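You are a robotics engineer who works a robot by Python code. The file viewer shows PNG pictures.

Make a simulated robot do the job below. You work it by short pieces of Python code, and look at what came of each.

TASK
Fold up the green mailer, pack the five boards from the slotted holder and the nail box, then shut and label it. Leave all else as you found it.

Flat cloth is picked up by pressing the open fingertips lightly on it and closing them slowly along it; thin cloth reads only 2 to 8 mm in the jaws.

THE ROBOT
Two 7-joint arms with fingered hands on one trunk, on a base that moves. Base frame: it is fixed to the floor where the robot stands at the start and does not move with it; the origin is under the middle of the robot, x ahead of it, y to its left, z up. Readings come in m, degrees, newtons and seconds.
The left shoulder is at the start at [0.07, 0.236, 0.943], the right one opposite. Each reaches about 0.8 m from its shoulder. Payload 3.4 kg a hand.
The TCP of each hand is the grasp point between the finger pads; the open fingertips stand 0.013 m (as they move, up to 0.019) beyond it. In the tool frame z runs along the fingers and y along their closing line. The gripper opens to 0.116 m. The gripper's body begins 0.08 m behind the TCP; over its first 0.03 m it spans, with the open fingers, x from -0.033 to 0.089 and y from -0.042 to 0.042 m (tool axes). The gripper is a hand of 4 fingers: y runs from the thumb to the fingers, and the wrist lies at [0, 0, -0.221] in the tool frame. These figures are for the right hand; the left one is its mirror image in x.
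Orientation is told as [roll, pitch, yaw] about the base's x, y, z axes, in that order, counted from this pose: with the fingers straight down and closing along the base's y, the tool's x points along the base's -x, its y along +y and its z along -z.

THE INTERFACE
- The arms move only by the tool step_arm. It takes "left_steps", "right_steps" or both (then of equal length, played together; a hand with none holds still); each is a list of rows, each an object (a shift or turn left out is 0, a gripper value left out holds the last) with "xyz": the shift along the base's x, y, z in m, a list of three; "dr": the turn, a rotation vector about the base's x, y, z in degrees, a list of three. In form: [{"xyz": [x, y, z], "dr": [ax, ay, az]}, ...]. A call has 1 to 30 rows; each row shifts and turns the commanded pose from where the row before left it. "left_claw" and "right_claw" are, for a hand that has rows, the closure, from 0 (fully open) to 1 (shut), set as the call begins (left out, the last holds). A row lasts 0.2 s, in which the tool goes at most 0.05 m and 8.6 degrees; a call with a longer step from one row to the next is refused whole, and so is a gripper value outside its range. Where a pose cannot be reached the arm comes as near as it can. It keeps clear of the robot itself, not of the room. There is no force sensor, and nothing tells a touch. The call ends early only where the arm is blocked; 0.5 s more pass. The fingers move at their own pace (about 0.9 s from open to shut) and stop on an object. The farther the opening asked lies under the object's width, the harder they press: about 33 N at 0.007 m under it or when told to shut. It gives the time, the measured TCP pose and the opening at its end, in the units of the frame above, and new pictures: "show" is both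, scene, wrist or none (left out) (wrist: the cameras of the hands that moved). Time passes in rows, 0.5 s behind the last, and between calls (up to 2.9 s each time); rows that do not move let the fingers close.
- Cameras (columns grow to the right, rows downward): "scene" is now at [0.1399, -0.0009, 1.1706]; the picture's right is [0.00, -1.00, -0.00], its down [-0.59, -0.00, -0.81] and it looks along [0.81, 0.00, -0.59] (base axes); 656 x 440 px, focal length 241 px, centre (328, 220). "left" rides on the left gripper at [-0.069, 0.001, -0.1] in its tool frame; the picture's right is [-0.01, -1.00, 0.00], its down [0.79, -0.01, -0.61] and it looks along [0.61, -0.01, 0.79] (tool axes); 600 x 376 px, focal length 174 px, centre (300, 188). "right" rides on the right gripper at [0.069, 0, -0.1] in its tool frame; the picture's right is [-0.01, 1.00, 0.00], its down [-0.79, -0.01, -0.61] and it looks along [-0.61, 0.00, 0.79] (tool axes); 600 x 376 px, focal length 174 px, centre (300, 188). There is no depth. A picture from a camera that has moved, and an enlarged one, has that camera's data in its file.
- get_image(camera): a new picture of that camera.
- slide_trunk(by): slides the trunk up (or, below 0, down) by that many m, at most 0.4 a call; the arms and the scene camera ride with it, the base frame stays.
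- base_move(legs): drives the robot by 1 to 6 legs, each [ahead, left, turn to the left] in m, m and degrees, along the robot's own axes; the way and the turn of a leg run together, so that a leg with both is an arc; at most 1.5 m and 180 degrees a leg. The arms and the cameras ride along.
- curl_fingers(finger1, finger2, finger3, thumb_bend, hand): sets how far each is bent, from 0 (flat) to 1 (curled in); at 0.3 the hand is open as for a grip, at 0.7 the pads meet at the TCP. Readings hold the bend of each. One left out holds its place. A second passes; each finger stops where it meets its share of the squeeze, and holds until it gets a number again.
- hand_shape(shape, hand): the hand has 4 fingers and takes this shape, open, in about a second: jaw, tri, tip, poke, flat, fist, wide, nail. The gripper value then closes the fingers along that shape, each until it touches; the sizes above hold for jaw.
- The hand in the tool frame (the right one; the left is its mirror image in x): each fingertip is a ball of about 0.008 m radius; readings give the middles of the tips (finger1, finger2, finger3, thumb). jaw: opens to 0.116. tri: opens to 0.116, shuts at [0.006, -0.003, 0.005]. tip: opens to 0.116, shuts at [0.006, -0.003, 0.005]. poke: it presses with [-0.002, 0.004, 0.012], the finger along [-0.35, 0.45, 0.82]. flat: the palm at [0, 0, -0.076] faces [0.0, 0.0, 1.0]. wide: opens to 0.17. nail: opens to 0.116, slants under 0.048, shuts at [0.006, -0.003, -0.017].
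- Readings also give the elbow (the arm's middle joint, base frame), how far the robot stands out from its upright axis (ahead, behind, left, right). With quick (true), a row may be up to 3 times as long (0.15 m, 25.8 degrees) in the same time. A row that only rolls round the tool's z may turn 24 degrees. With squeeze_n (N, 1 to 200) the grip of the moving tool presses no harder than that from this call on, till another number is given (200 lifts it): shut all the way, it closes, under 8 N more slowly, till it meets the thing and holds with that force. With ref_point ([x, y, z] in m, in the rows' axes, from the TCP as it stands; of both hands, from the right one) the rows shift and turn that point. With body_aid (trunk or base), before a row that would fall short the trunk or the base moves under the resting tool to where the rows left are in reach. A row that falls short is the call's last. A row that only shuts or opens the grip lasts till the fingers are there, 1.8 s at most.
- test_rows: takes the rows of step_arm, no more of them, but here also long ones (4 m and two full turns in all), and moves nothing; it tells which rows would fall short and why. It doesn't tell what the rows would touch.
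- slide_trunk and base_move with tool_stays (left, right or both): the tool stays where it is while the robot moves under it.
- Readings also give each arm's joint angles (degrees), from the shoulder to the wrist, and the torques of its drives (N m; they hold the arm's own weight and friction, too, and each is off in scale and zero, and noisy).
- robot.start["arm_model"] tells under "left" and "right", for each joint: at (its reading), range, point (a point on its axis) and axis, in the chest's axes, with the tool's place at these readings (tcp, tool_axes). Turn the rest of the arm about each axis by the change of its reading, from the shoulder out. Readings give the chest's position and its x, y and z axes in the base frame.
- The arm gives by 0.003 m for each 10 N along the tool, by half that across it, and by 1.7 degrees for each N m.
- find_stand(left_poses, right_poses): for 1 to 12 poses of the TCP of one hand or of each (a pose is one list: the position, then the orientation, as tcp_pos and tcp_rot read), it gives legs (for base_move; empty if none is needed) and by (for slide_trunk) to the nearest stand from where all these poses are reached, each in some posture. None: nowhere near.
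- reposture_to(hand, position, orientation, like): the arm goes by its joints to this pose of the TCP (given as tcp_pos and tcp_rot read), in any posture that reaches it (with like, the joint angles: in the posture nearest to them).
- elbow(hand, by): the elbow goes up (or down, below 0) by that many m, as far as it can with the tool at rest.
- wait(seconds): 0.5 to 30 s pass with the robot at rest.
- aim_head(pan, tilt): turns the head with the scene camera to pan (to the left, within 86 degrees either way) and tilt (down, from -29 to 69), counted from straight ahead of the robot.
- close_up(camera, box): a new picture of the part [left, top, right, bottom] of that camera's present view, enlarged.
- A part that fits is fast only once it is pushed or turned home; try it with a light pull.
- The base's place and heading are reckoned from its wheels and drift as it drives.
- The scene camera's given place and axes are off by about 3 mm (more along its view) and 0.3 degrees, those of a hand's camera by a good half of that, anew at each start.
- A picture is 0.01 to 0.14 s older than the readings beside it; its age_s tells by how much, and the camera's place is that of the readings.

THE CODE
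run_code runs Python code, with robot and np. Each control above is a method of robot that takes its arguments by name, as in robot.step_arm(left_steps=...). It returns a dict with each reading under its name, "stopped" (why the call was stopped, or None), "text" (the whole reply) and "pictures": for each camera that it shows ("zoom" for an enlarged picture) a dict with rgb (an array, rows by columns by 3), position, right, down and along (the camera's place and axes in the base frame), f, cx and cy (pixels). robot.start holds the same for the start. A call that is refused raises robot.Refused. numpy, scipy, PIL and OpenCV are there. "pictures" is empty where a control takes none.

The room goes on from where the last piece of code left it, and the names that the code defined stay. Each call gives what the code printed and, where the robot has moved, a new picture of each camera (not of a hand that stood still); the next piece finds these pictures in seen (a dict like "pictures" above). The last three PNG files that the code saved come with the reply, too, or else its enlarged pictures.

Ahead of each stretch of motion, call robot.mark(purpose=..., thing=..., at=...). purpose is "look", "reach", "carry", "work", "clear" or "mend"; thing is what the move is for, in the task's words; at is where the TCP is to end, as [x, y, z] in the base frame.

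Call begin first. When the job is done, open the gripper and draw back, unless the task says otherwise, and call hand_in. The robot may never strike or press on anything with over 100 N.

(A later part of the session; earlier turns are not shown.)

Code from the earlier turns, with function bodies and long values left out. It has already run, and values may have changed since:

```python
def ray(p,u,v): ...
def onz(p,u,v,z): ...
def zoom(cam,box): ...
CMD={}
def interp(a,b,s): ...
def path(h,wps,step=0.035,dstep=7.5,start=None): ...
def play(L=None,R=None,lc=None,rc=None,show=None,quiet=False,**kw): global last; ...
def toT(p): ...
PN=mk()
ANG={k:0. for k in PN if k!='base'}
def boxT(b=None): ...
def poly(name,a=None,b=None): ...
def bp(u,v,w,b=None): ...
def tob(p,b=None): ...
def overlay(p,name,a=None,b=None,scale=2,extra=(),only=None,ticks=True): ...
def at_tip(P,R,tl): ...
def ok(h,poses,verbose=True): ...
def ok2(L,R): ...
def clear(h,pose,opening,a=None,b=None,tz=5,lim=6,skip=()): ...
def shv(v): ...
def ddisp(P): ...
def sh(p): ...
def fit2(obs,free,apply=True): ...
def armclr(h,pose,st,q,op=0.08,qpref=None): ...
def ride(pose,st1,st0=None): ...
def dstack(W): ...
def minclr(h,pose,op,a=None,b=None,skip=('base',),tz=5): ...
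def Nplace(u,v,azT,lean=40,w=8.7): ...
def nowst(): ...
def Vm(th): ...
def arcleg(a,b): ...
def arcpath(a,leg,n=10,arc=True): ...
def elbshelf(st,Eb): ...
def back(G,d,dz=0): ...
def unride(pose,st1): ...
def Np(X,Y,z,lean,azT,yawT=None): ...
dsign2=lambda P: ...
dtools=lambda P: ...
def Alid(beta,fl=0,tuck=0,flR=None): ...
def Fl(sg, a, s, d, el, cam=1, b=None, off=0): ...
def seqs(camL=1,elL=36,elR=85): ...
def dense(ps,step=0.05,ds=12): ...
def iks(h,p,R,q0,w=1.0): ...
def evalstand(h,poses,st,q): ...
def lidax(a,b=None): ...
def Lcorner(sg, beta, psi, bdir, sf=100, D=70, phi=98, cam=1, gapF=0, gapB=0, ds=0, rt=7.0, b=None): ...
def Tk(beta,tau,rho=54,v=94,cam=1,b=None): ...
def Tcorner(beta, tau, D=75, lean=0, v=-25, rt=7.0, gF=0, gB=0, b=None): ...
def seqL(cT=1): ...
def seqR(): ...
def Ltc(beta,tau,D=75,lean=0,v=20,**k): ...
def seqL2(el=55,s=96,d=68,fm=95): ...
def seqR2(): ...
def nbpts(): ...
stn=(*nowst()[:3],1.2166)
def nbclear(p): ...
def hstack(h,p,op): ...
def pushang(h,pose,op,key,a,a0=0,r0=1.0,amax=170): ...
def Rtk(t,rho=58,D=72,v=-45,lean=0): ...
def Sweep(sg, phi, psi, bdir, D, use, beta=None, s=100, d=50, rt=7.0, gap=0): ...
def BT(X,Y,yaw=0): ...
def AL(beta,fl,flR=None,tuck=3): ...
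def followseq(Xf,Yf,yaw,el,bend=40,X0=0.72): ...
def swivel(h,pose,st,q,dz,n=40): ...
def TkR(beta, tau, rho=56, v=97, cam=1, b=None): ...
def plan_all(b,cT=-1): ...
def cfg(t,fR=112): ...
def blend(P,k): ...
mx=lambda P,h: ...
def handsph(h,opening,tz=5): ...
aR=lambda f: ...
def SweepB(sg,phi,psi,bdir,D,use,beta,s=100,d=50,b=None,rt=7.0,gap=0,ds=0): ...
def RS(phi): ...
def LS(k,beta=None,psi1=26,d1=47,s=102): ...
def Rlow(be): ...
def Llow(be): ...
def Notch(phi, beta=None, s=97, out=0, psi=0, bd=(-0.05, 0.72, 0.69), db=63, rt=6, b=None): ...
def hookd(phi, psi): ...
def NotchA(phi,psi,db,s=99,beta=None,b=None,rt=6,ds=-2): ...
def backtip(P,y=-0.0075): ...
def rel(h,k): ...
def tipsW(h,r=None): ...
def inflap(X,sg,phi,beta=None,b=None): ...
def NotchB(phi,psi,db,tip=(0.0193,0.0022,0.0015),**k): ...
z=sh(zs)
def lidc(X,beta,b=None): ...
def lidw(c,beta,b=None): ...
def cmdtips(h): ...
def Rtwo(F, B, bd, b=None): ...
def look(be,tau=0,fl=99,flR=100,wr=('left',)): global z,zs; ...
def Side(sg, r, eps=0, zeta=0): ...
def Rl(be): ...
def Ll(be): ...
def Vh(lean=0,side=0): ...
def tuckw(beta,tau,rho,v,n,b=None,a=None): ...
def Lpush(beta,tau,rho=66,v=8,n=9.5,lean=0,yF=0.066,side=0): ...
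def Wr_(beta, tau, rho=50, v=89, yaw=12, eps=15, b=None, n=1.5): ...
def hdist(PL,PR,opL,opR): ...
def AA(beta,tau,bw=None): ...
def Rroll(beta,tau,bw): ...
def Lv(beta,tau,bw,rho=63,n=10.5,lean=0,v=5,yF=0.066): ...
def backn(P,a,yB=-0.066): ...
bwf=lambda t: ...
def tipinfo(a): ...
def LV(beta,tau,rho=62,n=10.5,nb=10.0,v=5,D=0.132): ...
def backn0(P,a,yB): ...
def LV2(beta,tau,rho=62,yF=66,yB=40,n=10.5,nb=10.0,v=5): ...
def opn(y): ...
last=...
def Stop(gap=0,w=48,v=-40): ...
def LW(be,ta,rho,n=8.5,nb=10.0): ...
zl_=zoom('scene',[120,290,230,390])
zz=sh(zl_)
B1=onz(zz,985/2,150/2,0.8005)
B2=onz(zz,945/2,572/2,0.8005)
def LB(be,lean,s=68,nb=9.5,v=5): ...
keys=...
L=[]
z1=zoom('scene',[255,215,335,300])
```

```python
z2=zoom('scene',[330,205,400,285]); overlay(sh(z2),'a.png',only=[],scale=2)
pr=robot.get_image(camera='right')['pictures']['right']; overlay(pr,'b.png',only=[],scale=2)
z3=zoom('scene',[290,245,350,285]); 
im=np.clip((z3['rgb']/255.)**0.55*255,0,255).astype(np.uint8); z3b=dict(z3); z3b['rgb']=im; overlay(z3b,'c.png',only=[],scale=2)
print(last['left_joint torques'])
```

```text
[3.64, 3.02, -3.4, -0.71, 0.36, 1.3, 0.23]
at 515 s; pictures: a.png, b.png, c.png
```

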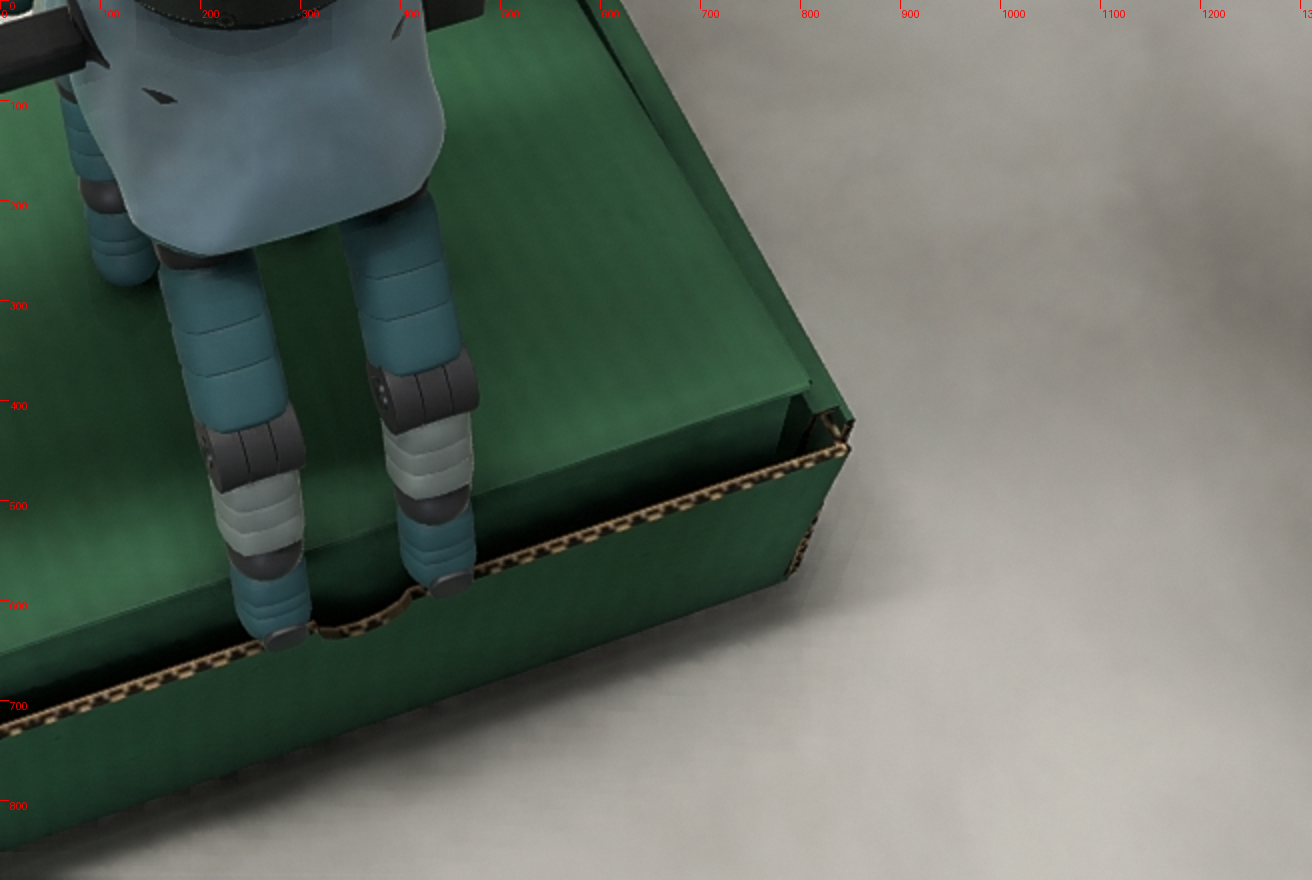

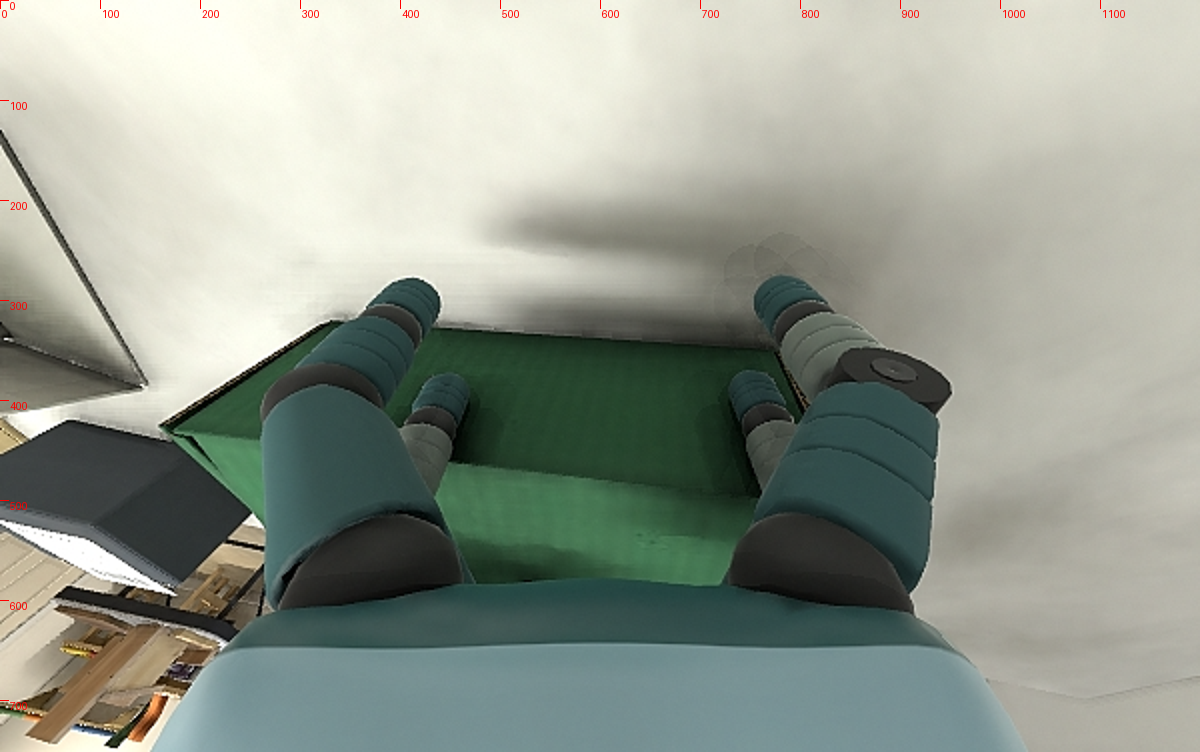

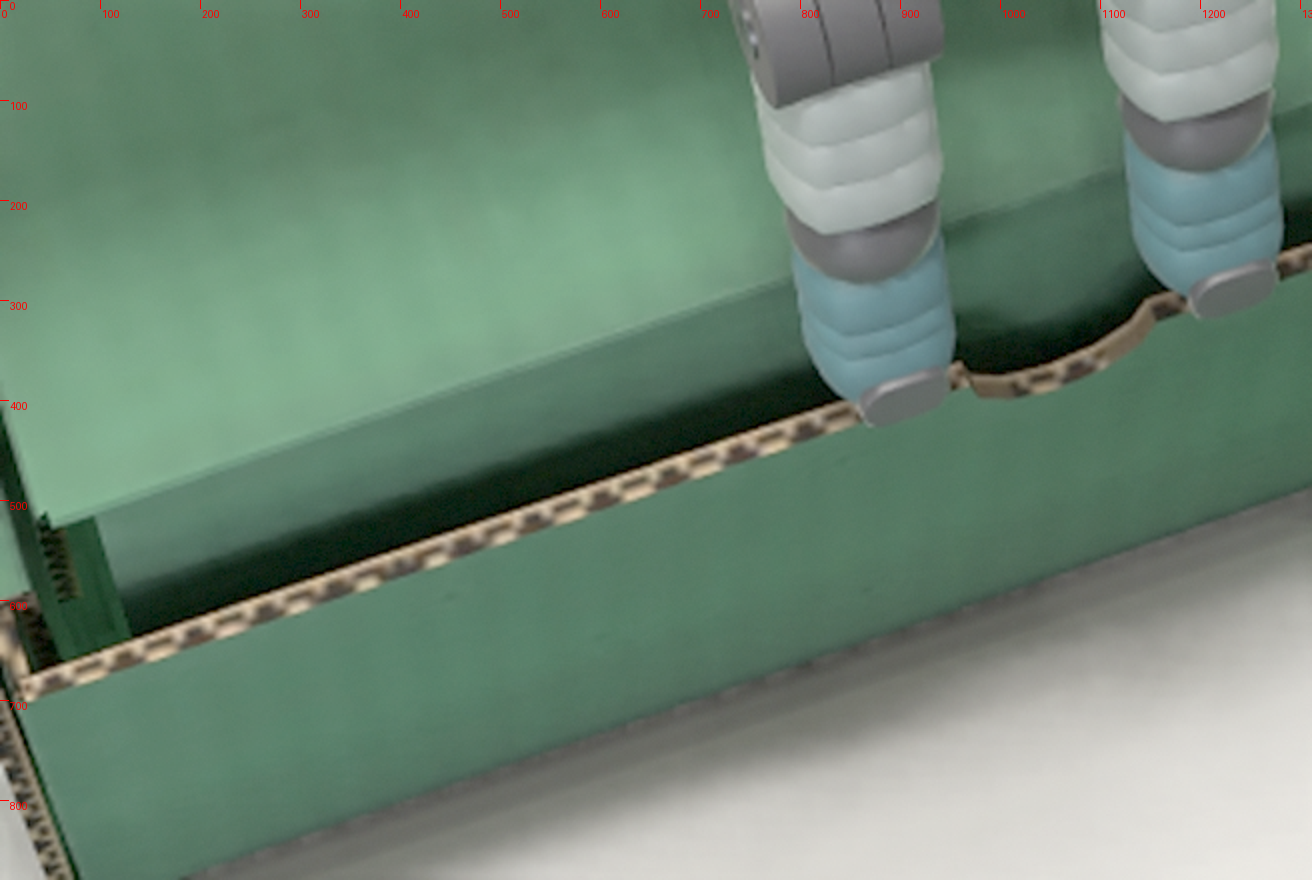

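```python
zz=sh(z1); z2s=sh(z2); z3s=sh(z3); ANG['tuck']=92; ANG['lid']=180-ANG['bw']-4
obs=[(zz,'fw',-161.5,119.5,618,638,-3),(zz,'fw',-80,119.5,644,738,-3),(zz,'lid',162,110,481,59,-3),(zz,'owL',80,206,433,60,-3),
(z2s,'fw',-161.5,-119.5,849,453,-3),(z2s,'fw',-80,-119.5,788,578,-3),(zz,'tuck',315,106,647,551,-3),(z2s,'tuck',315,-106,790,397,-3),(z2s,'owR',-80,-206,853,420,-3),(zz,'owL',-80,206,588,616,-3)]
fit2(obs,['x','y','yaw','lid','bw','fw'])
bet1=180-ANG['bw']-ANG['lid']; print(bet1,tob(lidax(ANG)[1]))
def onu(p,px,py,u):
    o,d=ray(p,px/2,py/2); R_,t=boxT(); o=R_.T@(o-t)*1000; d=R_.T@d; return o+d*(u-o[0])/d[0]
for u in (-80,-83): print(u,onu(zz,647,551,u),onu(z2s,790,397,u),onu(zz,626,555,u),onu(z2s,810,384,u))
print('fw top', onu(zz,618,636,-88),onu(z2s,849,451,-88))
overlay(zz,'a.png',only=['lid','tuck','fw','flL','owL'],scale=2); overlay(z2s,'b.png',only=['lid','tuck','fw','flR','owR'],scale=2)
tipinfo(ANG)
```

```text
{'x': 0.8808, 'y': -0.2128, 'yaw': 22.8, 'lid': 80.2, 'bw': 93.2, 'fw': 86.6} res [2.1 2.1 1.5 2.9 1.8 2.7 0.8 2.3 3.6 2.8]
6.675812974982378 [75.5 -0.  81.9]
-80 [-80.     105.9988 102.9483] [ -80.     -102.818   102.0348] [-80.     110.5552 104.3658] [ -80.     -107.127   105.2183]
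-83 [-83.     106.0391 109.4479] [ -83.     -100.1141  108.5462] [-83.     110.5374 110.8474] [ -83.     -104.3681  111.689 ]
fw top [-88.     117.2983  82.5825] [ -88.     -117.4032   81.9821]
front (rho,v,n) [array([ -3. ,  20. , -14.2]), array([ -2.6, -17.7, -14.4])] back (s,v,n) [array([ 73.5, -18.3,  -8.1]), array([71.2, 21.3, -8.4])]
at 515 s; pictures: a.png, b.png
```

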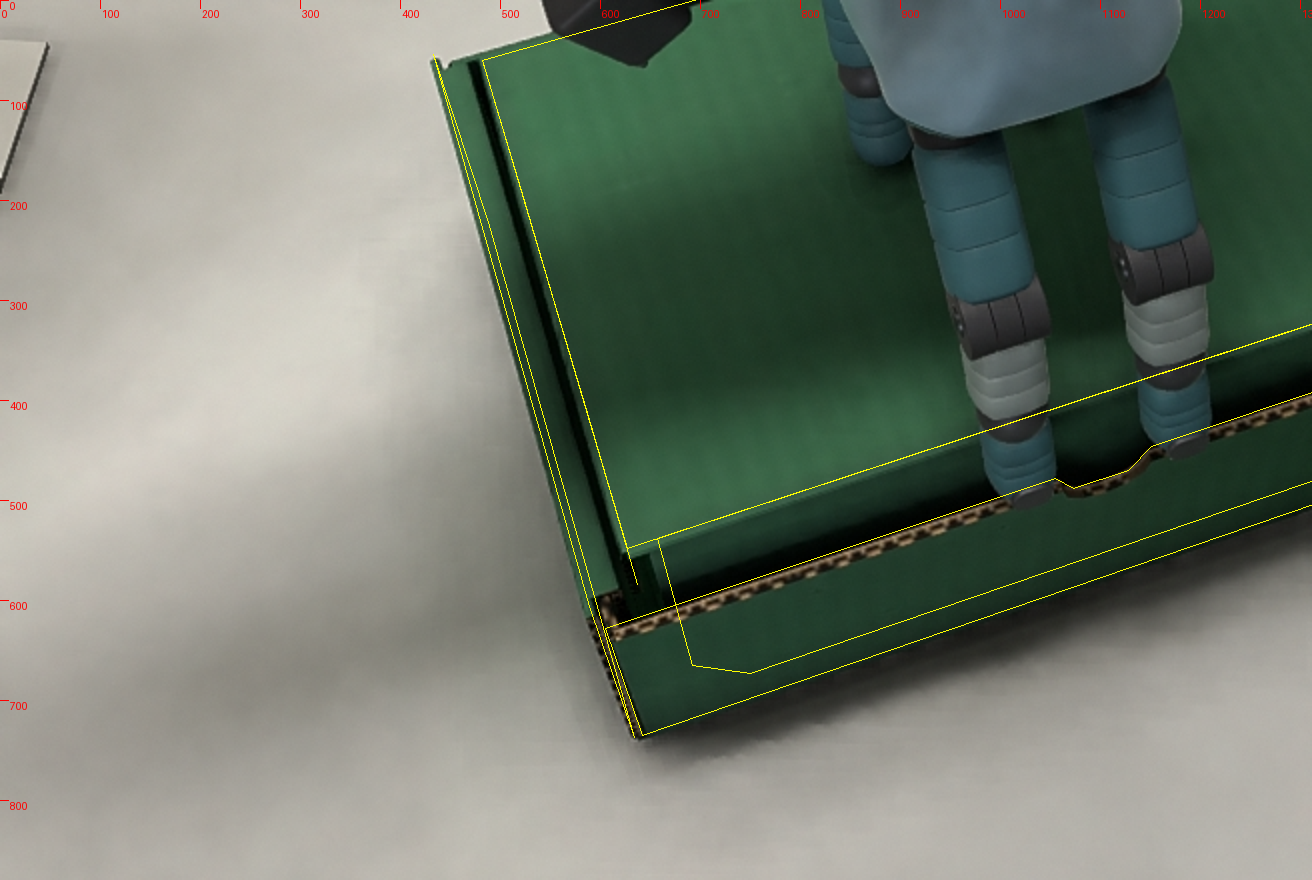

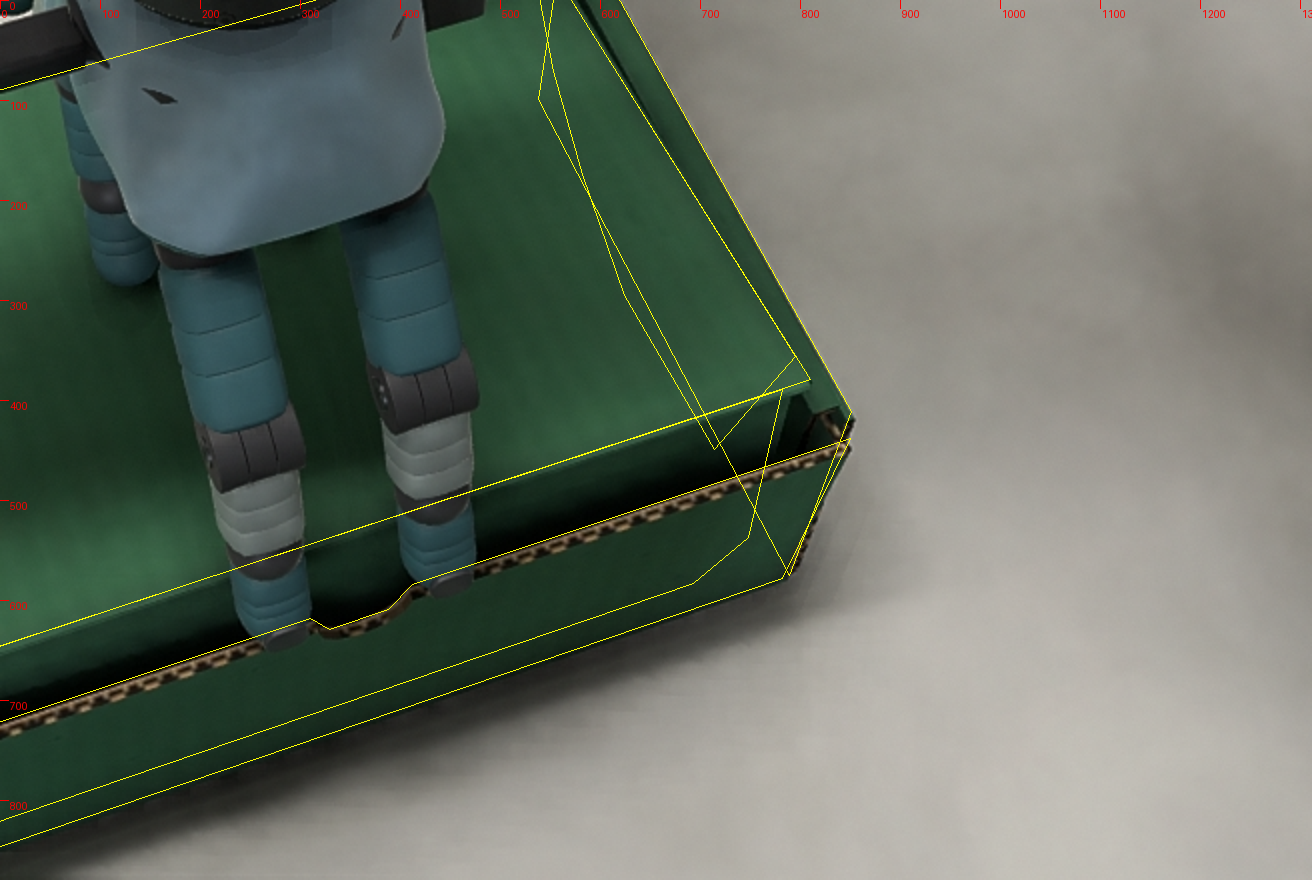

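```python
for k in ['owR','roR','iwR']: print(k,PN[k][2]); print(np.round([tob(x) for x in poly(k)],1).tolist())
print('flR',np.round([tob(x) for x in poly('flR')],1).tolist()); print('tuck',np.round([tob(x) for x in poly('tuck')],1).tolist())
print('cam',tob(np.array(z['position'])))
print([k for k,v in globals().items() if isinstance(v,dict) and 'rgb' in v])
print(last['right_joint torques'])
```

```text
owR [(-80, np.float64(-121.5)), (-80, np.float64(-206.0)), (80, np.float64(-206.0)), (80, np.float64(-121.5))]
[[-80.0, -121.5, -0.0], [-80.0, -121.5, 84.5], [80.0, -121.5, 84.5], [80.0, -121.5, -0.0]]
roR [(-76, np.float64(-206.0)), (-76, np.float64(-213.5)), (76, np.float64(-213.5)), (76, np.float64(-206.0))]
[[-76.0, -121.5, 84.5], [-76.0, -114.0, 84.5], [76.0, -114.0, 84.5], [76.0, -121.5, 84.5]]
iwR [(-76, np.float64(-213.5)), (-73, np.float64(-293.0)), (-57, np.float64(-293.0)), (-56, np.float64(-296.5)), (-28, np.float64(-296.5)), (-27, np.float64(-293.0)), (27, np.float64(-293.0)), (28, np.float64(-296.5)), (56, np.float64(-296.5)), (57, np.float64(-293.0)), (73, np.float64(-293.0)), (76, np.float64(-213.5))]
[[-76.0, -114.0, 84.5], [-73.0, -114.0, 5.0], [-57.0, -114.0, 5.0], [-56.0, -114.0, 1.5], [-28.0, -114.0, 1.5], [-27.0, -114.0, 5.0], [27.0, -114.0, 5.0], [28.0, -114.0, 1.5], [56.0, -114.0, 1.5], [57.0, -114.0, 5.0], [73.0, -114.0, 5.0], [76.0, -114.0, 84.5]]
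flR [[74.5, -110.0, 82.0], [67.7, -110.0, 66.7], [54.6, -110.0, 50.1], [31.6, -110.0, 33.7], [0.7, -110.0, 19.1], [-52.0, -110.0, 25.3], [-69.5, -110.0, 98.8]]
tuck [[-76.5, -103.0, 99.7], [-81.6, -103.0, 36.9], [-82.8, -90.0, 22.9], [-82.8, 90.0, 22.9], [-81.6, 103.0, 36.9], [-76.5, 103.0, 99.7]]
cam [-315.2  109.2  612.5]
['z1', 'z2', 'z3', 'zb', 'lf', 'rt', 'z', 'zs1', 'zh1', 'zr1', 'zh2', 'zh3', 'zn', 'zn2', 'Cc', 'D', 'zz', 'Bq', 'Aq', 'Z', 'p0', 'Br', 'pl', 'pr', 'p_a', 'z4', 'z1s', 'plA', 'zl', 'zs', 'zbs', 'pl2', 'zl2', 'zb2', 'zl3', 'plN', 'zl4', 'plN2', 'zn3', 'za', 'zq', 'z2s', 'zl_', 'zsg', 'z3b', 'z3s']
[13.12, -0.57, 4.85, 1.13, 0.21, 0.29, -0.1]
at 515 s; pictures: none, as the robot has not moved
```

```python
P0=CMD['left']; L=[(P0[0]+np.array([0,0,dz]),P0[1]) for dz in (0.008,0.016,0.024)]
robot.mark(purpose='mend',thing='mailer lid',at=list(map(float,L[-1][0])))
play(L=L); look(6.5,tau=94,fl=90,flR=90,wr=('left',))
z2=zoom('scene',[345,215,395,265]); im=np.clip((z2['rgb']/255.)**0.5*255,0,255).astype(np.uint8); zb_=dict(sh(z2)); zb_['rgb']=im; overlay(zb_,'c.png',only=[],scale=2); print(last['left_joint torques'])
```

```text
t 516.5 stopped None
left [ 0.8569 -0.2177  0.9247] [3.6, -0.2, 112.9] err mm [1.5 1.  0.7] deg 0.2 open 0.0828 elb [0.7123, 0.0387, 1.2223] q [93.0, 2.9, -105.5, 81.5, -81.1, 75.6, 86.4]
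right [ 0.9935 -0.2106  0.8558] [-8.0, -0.2, -156.8] err mm [-0.7 -1.2 -1. ] deg 0.2 open 0.0996 elb [0.8105, -0.4702, 1.1337] q [71.4, 18.5, -84.3, 60.8, -98.3, 76.9, -58.9]
chest [0.4305, -0.2531, 1.2144]
[15.17, 0.37, 5.78, -0.46, 0.1, 0.05, -0.04]
at 516 s; pictures: scene, left, a.png, b.png, c.png
```

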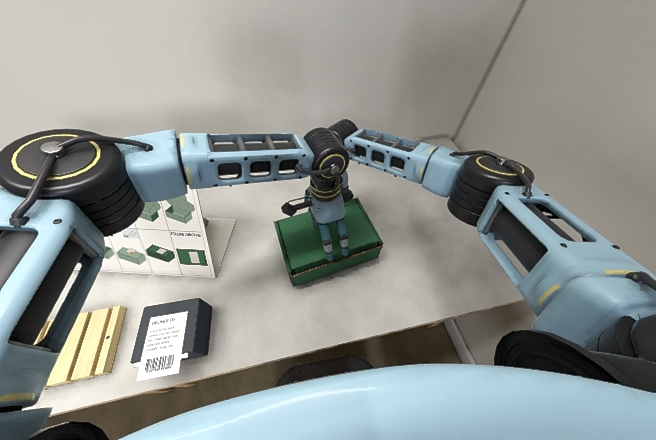

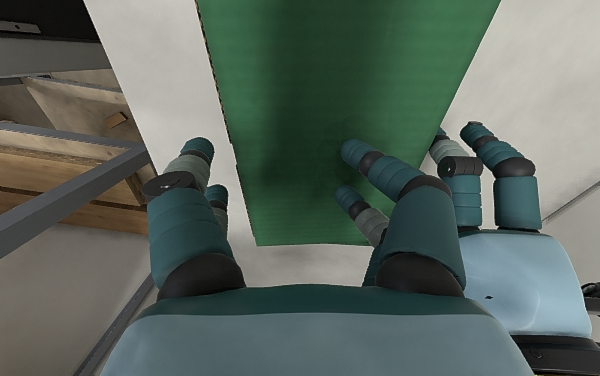

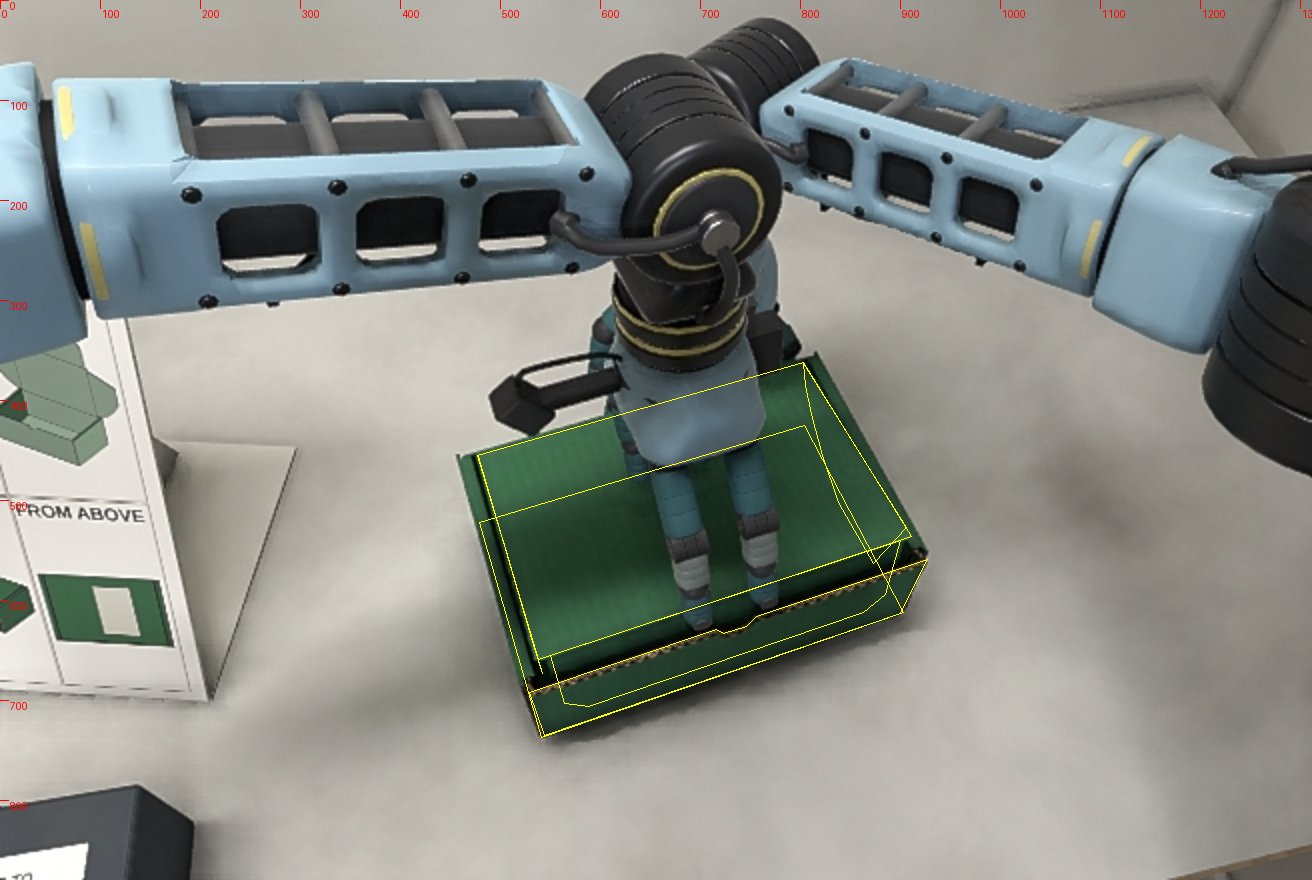

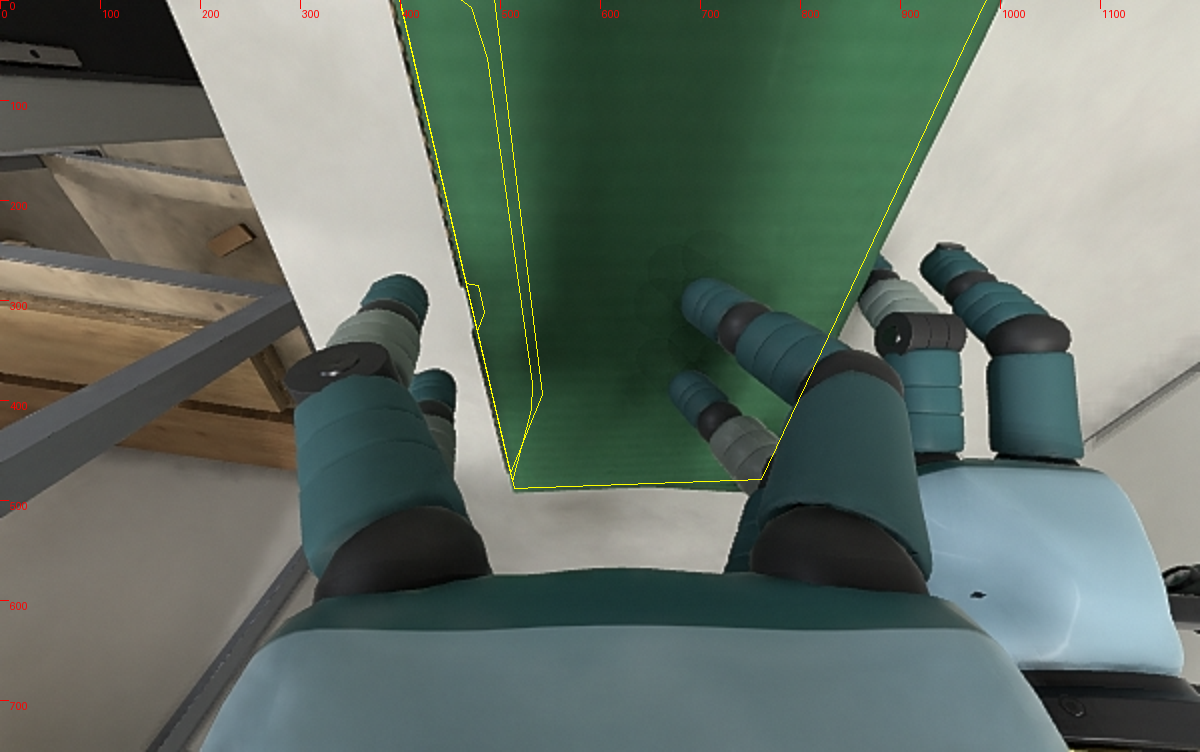

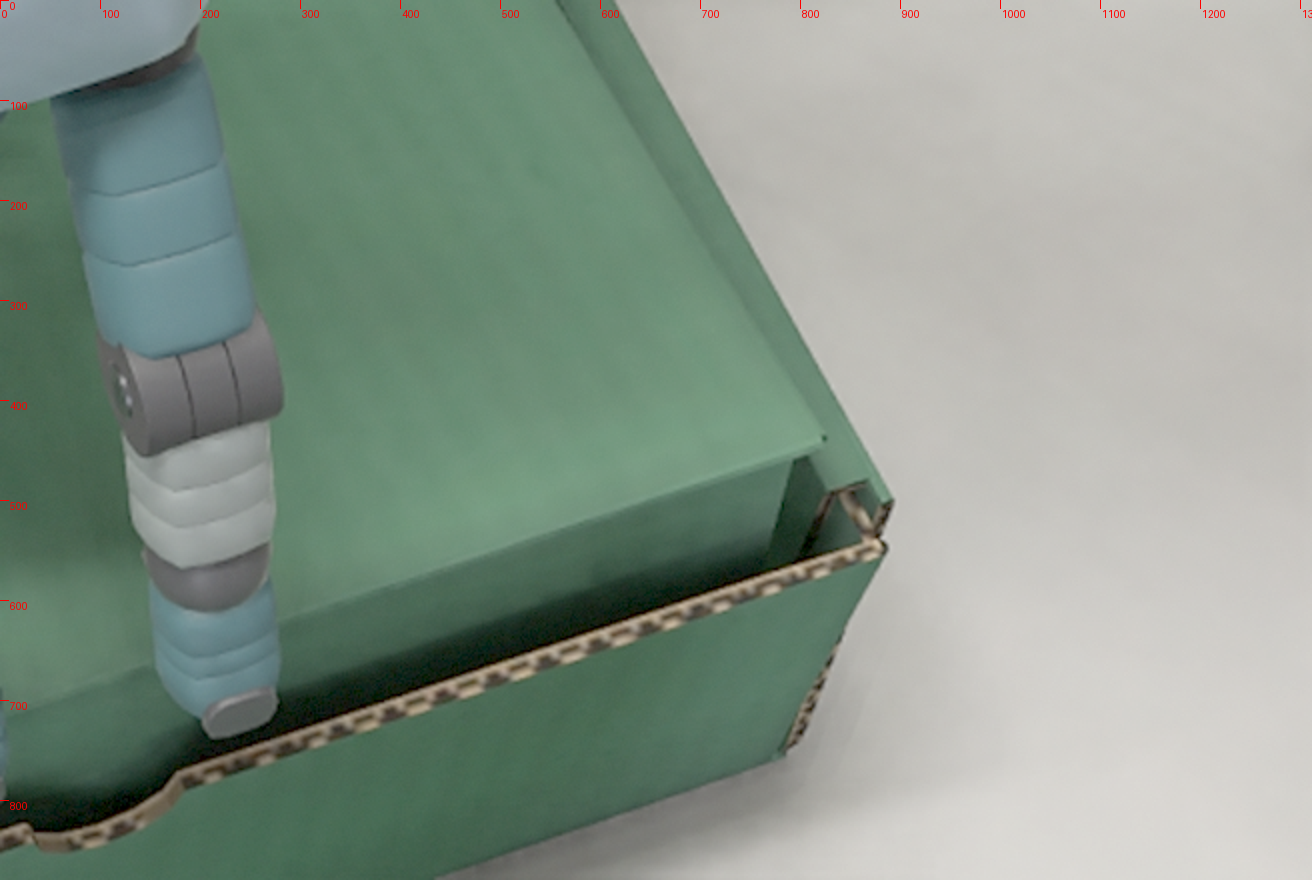

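```python
bet0=bet1; Rb=boxT()[0]; a=dict(ANG)
Rn=Vh(0,10)
def Nud(gap,w=46): return at_tip(bp(-55,124.5+7.5+gap,w),Rn,(0.019,0.066,0.005))
N0=Nud(62); N1=Nud(2); N2=Nud(-58)
P0=CMD['left']; A1=(bp(*(tob(P0[0])+np.array([8,100,6]))),interp(P0,N0,0.7)[1]); A2=Nud(48,w=92)
L=path('left',[A1,A2,(N0[0],N0[1],0.025)],step=0.045)
q=np.array(last['left_joint angles'])
for i,P in enumerate(L+[N1,N2]):
    q,e,c,d,E,Wr=armclr('left',P,stn,q,(0.116,0.047)); print(i,np.round(tob(P[0])),np.round(q),c[0],round(d,3),minclr('left',P,(0.116,0.047),a),hdist(P,CMD['right'],(0.116,0.047),0.1),round(float(ddisp(P[0]+handsph('left',0.116)[0][:,:3]@P[1].T).min()),3))
print(clear('left',Nud(0),(0.116,0.047),a)); print(ok('left',L+[N1,N2]))
```

```text
0 [-23.  38. 122.] [  94.   11. -106.   90.  -83.   72.   88.] 0.158 0.448 (13.4, 'lid:f1tip') 49 0.252
1 [-20.  71. 124.] [  95.   19. -107.   99.  -86.   69.   88.] 0.146 0.418 (12.1, 'lid:f1tip') 69 0.222
2 [-18. 104. 126.] [  96.   28. -108.  107.  -88.   67.   87.] 0.125 0.391 (15.0, 'lid:f1tip') 90 0.194
3 [ -8. 136. 115.] [  96.   34. -110.  110.  -90.   65.   84.] 0.1 0.38 (5.2, 'lid:f2tip') 109 0.164
4 [  1. 168. 104.] [  95.   41. -112.  111.  -91.   63.   80.] 0.068 0.373 (21.8, 'owL:f3tip') 131 0.139
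5 [ 11. 200.  94.] [  94.   47. -113.  112.  -92.   61.   74.] 0.034 0.37 (48.0, 'owL:f3tip') 156 0.105
6 [ 11. 207.  71.] [  92.   47. -115.  111.  -95.   58.   74.] 0.028 0.375 (54.5, 'owL:f3tip') 160 0.095
7 [ 11. 214.  48.] [  89.   47. -117.  110.  -97.   55.   73.] 0.023 0.381 (61.5, 'owL:f3tip') 167 0.08
8 [ 11. 154.  48.] [  88.   36. -114.  104.  -96.   56.   79.] 0.052 0.402 (1.5, 'owL:f3tip') 109 0.112
9 [11. 94. 48.] [  86.   24. -112.   95.  -94.   57.   82.] 0.088 0.431 (-11.0, 'roL:thprox') 54 0.158
feL:f2tip+1,f2mid+2 beL:f3tip+1,f3mid+2 owL:f2tip-1,f2mid+0,f3tip-1,f3mid+0
True
at 516 s; pictures: scene
```

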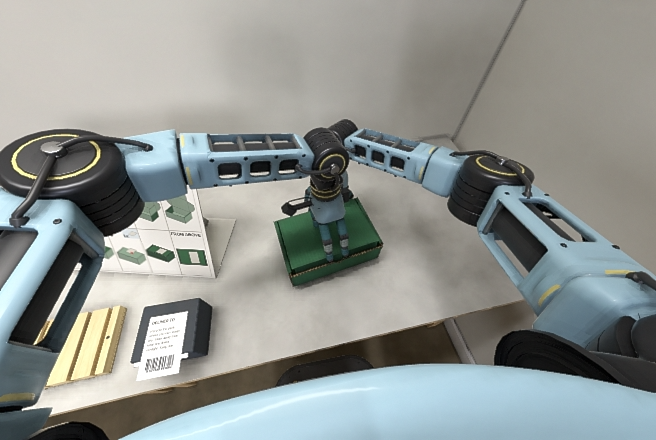

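```python
Sg=onz(z,209/2,699/2,0.802); print('sign corner',toT(Sg),'model dist',dsign2(Sg+np.array([0,0,0.005])))
def Nud(gap,w=46): return at_tip(bp(-66,124.5+7.5+gap,w),Rn,(0.019,0.066,0.005))
N0=Nud(62); N1=Nud(2); N2=Nud(-58)
A1=(bp(*(tob(P0[0])+np.array([8,135,6]))),interp(P0,N0,0.8)[1]); A2=Nud(48,w=95)
L=path('left',[A1,A2,(N0[0],N0[1],0.026)],step=0.048)
q=np.array(last['left_joint angles']); cs=[]
for i,P in enumerate(L):
    q,e,c,d,E,Wr=armclr('left',P,stn,q,(0.116,0.047)); cs.append((c[0],minclr('left',P,(0.116,0.047),a)[0]))
print(cs)
if ok('left',L) and min(c[0] for c in cs)>0.028 and min(c[1] for c in cs)>8:
    robot.mark(purpose='mend',thing='mailer (boards inside block the right flap)',at=list(map(float,N2[0])))
    play(L=L); look(6.5,tau=94,fl=90,flR=90,wr=('left',)); print([np.round(tob(X)) for X in tipsW('left')])
```

```text
sign corner [ 0.7663 -0.1313  0.802 ] model dist [0.0064]
[(np.float64(0.156), 13.2), (np.float64(0.133), 11.9), (np.float64(0.104), 17.4), (np.float64(0.072), 27.5), (np.float64(0.04), 48.5), (np.float64(0.032), 54.5), (np.float64(0.026), 61.5)]
at 516 s; pictures: scene
```

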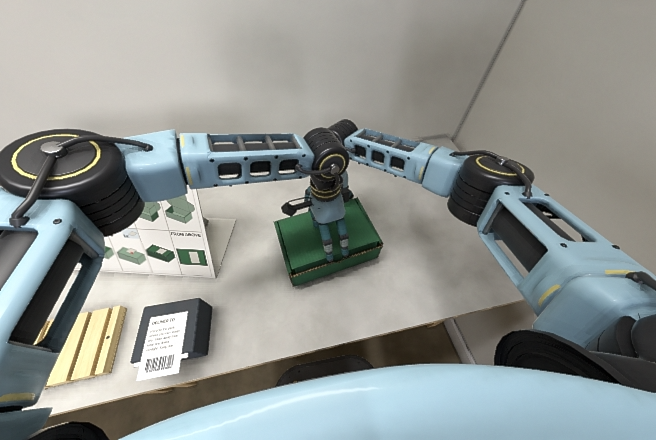

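```python
if ok('left',L):
    robot.mark(purpose='mend',thing='mailer (boards inside block the right flap)',at=list(map(float,N2[0])))
    play(L=L); look(6.5,tau=94,fl=90,flR=90,wr=('left',)); print([np.round(tob(X)) for X in tipsW('left')])
```

```text
t 519.1 stopped None
left [ 0.7982 -0.0162  0.8513] [0.0, 9.9, 112.5] err mm [ 0.3 -0.2 -0.1] deg 0.4 open 0.0826 elb [0.5972, 0.2192, 1.2036] q [91.4, 48.5, -118.1, 113.0, -97.7, 55.2, 74.7]
right [ 0.9929 -0.2094  0.8567] [-8.0, -0.2, -156.8] err mm [-1.3  0.  -0.1] deg 0.2 open 0.0996 elb [0.8118, -0.4709, 1.1274] q [71.6, 18.6, -84.3, 61.1, -98.2, 77.2, -58.8]
chest [0.4309, -0.2524, 1.2118]
[array([-65., 232.,  40.]), array([-65., 194.,  46.]), array([ 32., 194.,  46.]), array([ 31., 230.,  40.])]
at 519 s; pictures: scene, left, a.png, b.png
```

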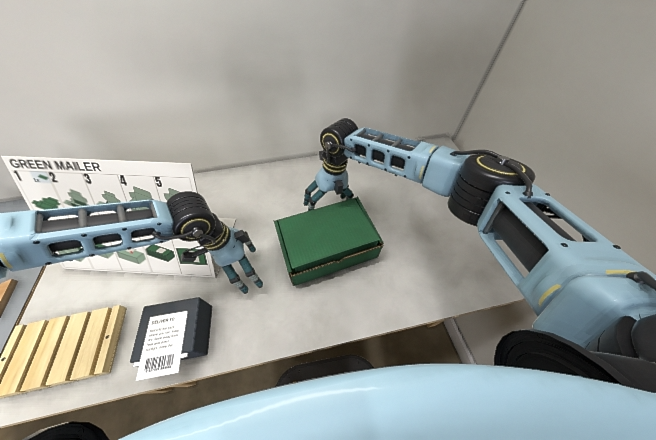

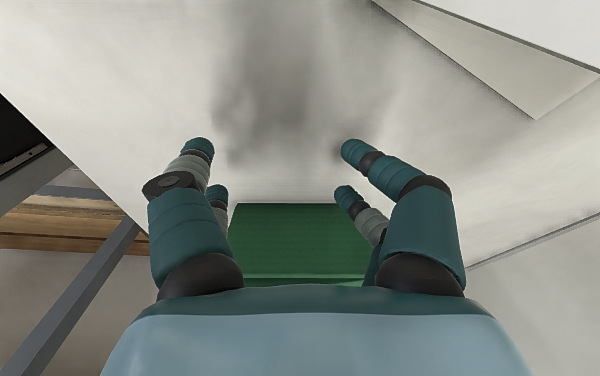

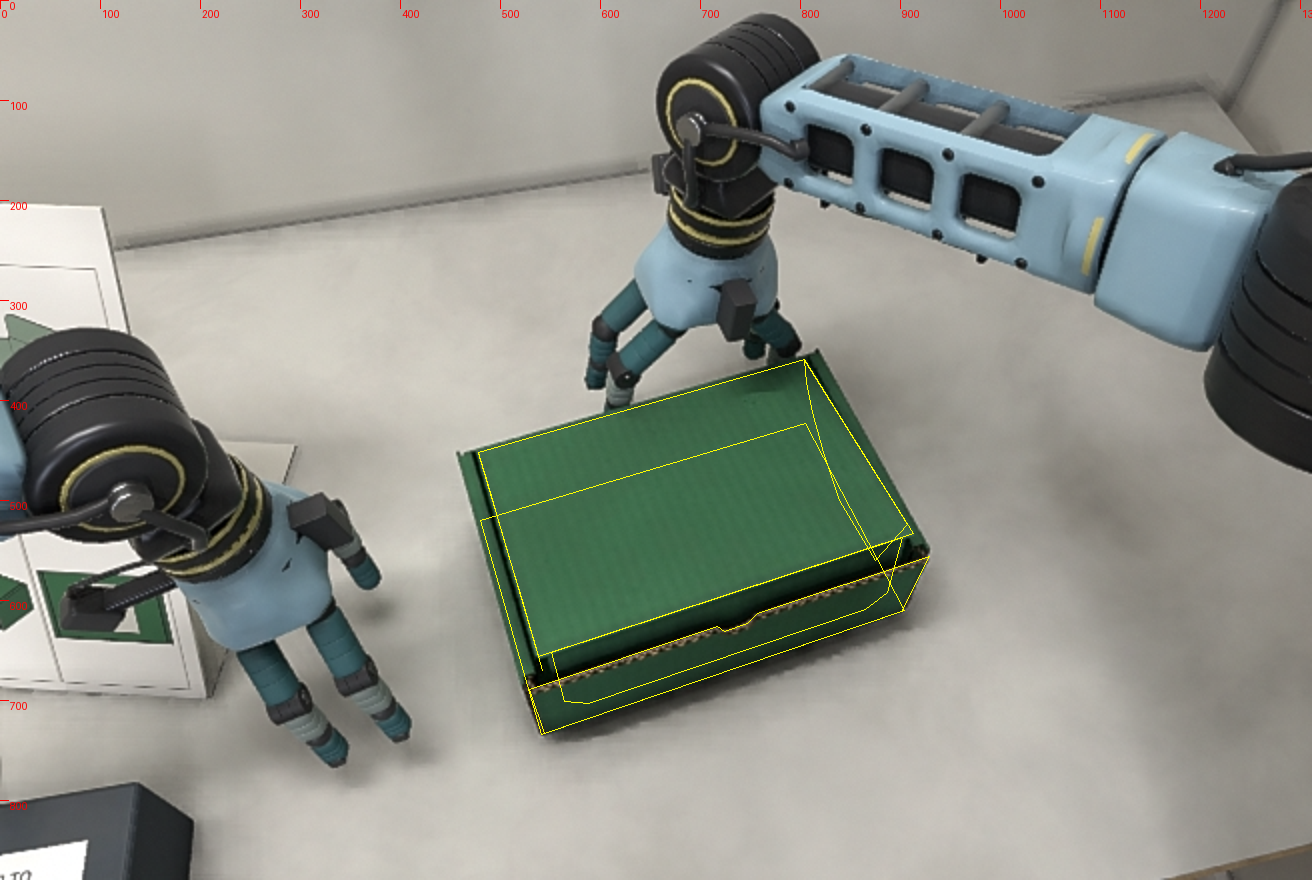

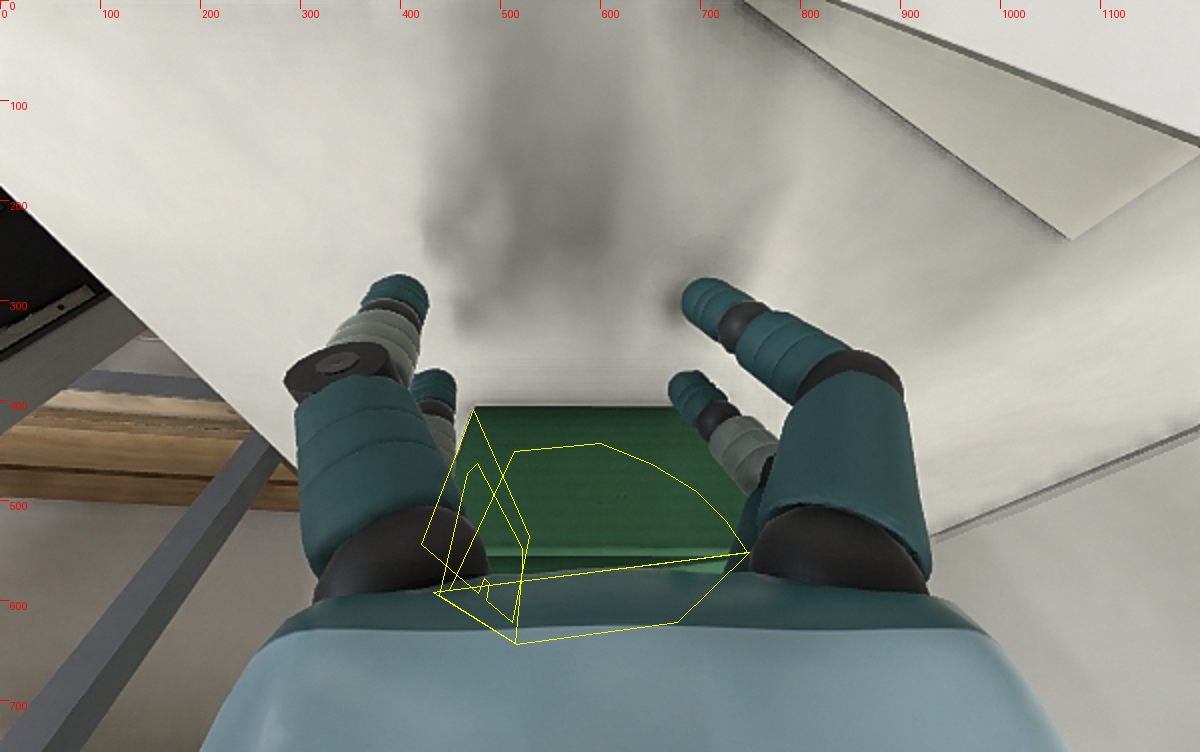

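```python
PR=CMD['right']; R=[(PR[0]+Rb@np.array(d),PR[1]) for d in ([0.008,0,0.03],[0.008,-0.015,0.065],[0.004,-0.025,0.08])]
L=[N1,N2,N2]
print(np.linalg.norm(N1[0]-CMD['left'][0]),[hdist(a_,b_,(0.116,0.047),0.1) for a_,b_ in zip(L,R)])
if ok2(L,R):
    play(L=L,R=R,quick=True); zs=zoom('scene',[235,135,465,340]); z=sh(zs); overlay(z,'a.png',only=[],scale=2); print([np.round(tob(X)) for X in tipsW('left')])
```

```text
0.060000000000000005 [114, 77, 89]
t 520.8 stopped None
left [ 0.8432 -0.1286  0.849 ] [0.0, 9.9, 112.5] err mm [-1.3 -2.  -2.4] deg 0.4 open 0.0826 elb [0.6734, 0.1392, 1.1892] q [88.4, 25.2, -113.4, 99.6, -95.1, 56.7, 85.1]
right [ 1.005  -0.229   0.9373] [-8.0, -0.2, -156.8] err mm [-2.6  1.9  0.5] deg 0.2 open 0.0996 elb [0.8181, -0.4927, 1.1648] q [78.7, 23.6, -80.9, 66.5, -94.4, 85.7, -58.3]
chest [0.4315, -0.2533, 1.211]
[array([-67., 110.,  37.]), array([-68.,  73.,  44.]), array([29., 72., 43.]), array([ 29., 109.,  37.])]
at 521 s; pictures: scene, right, left, a.png
```

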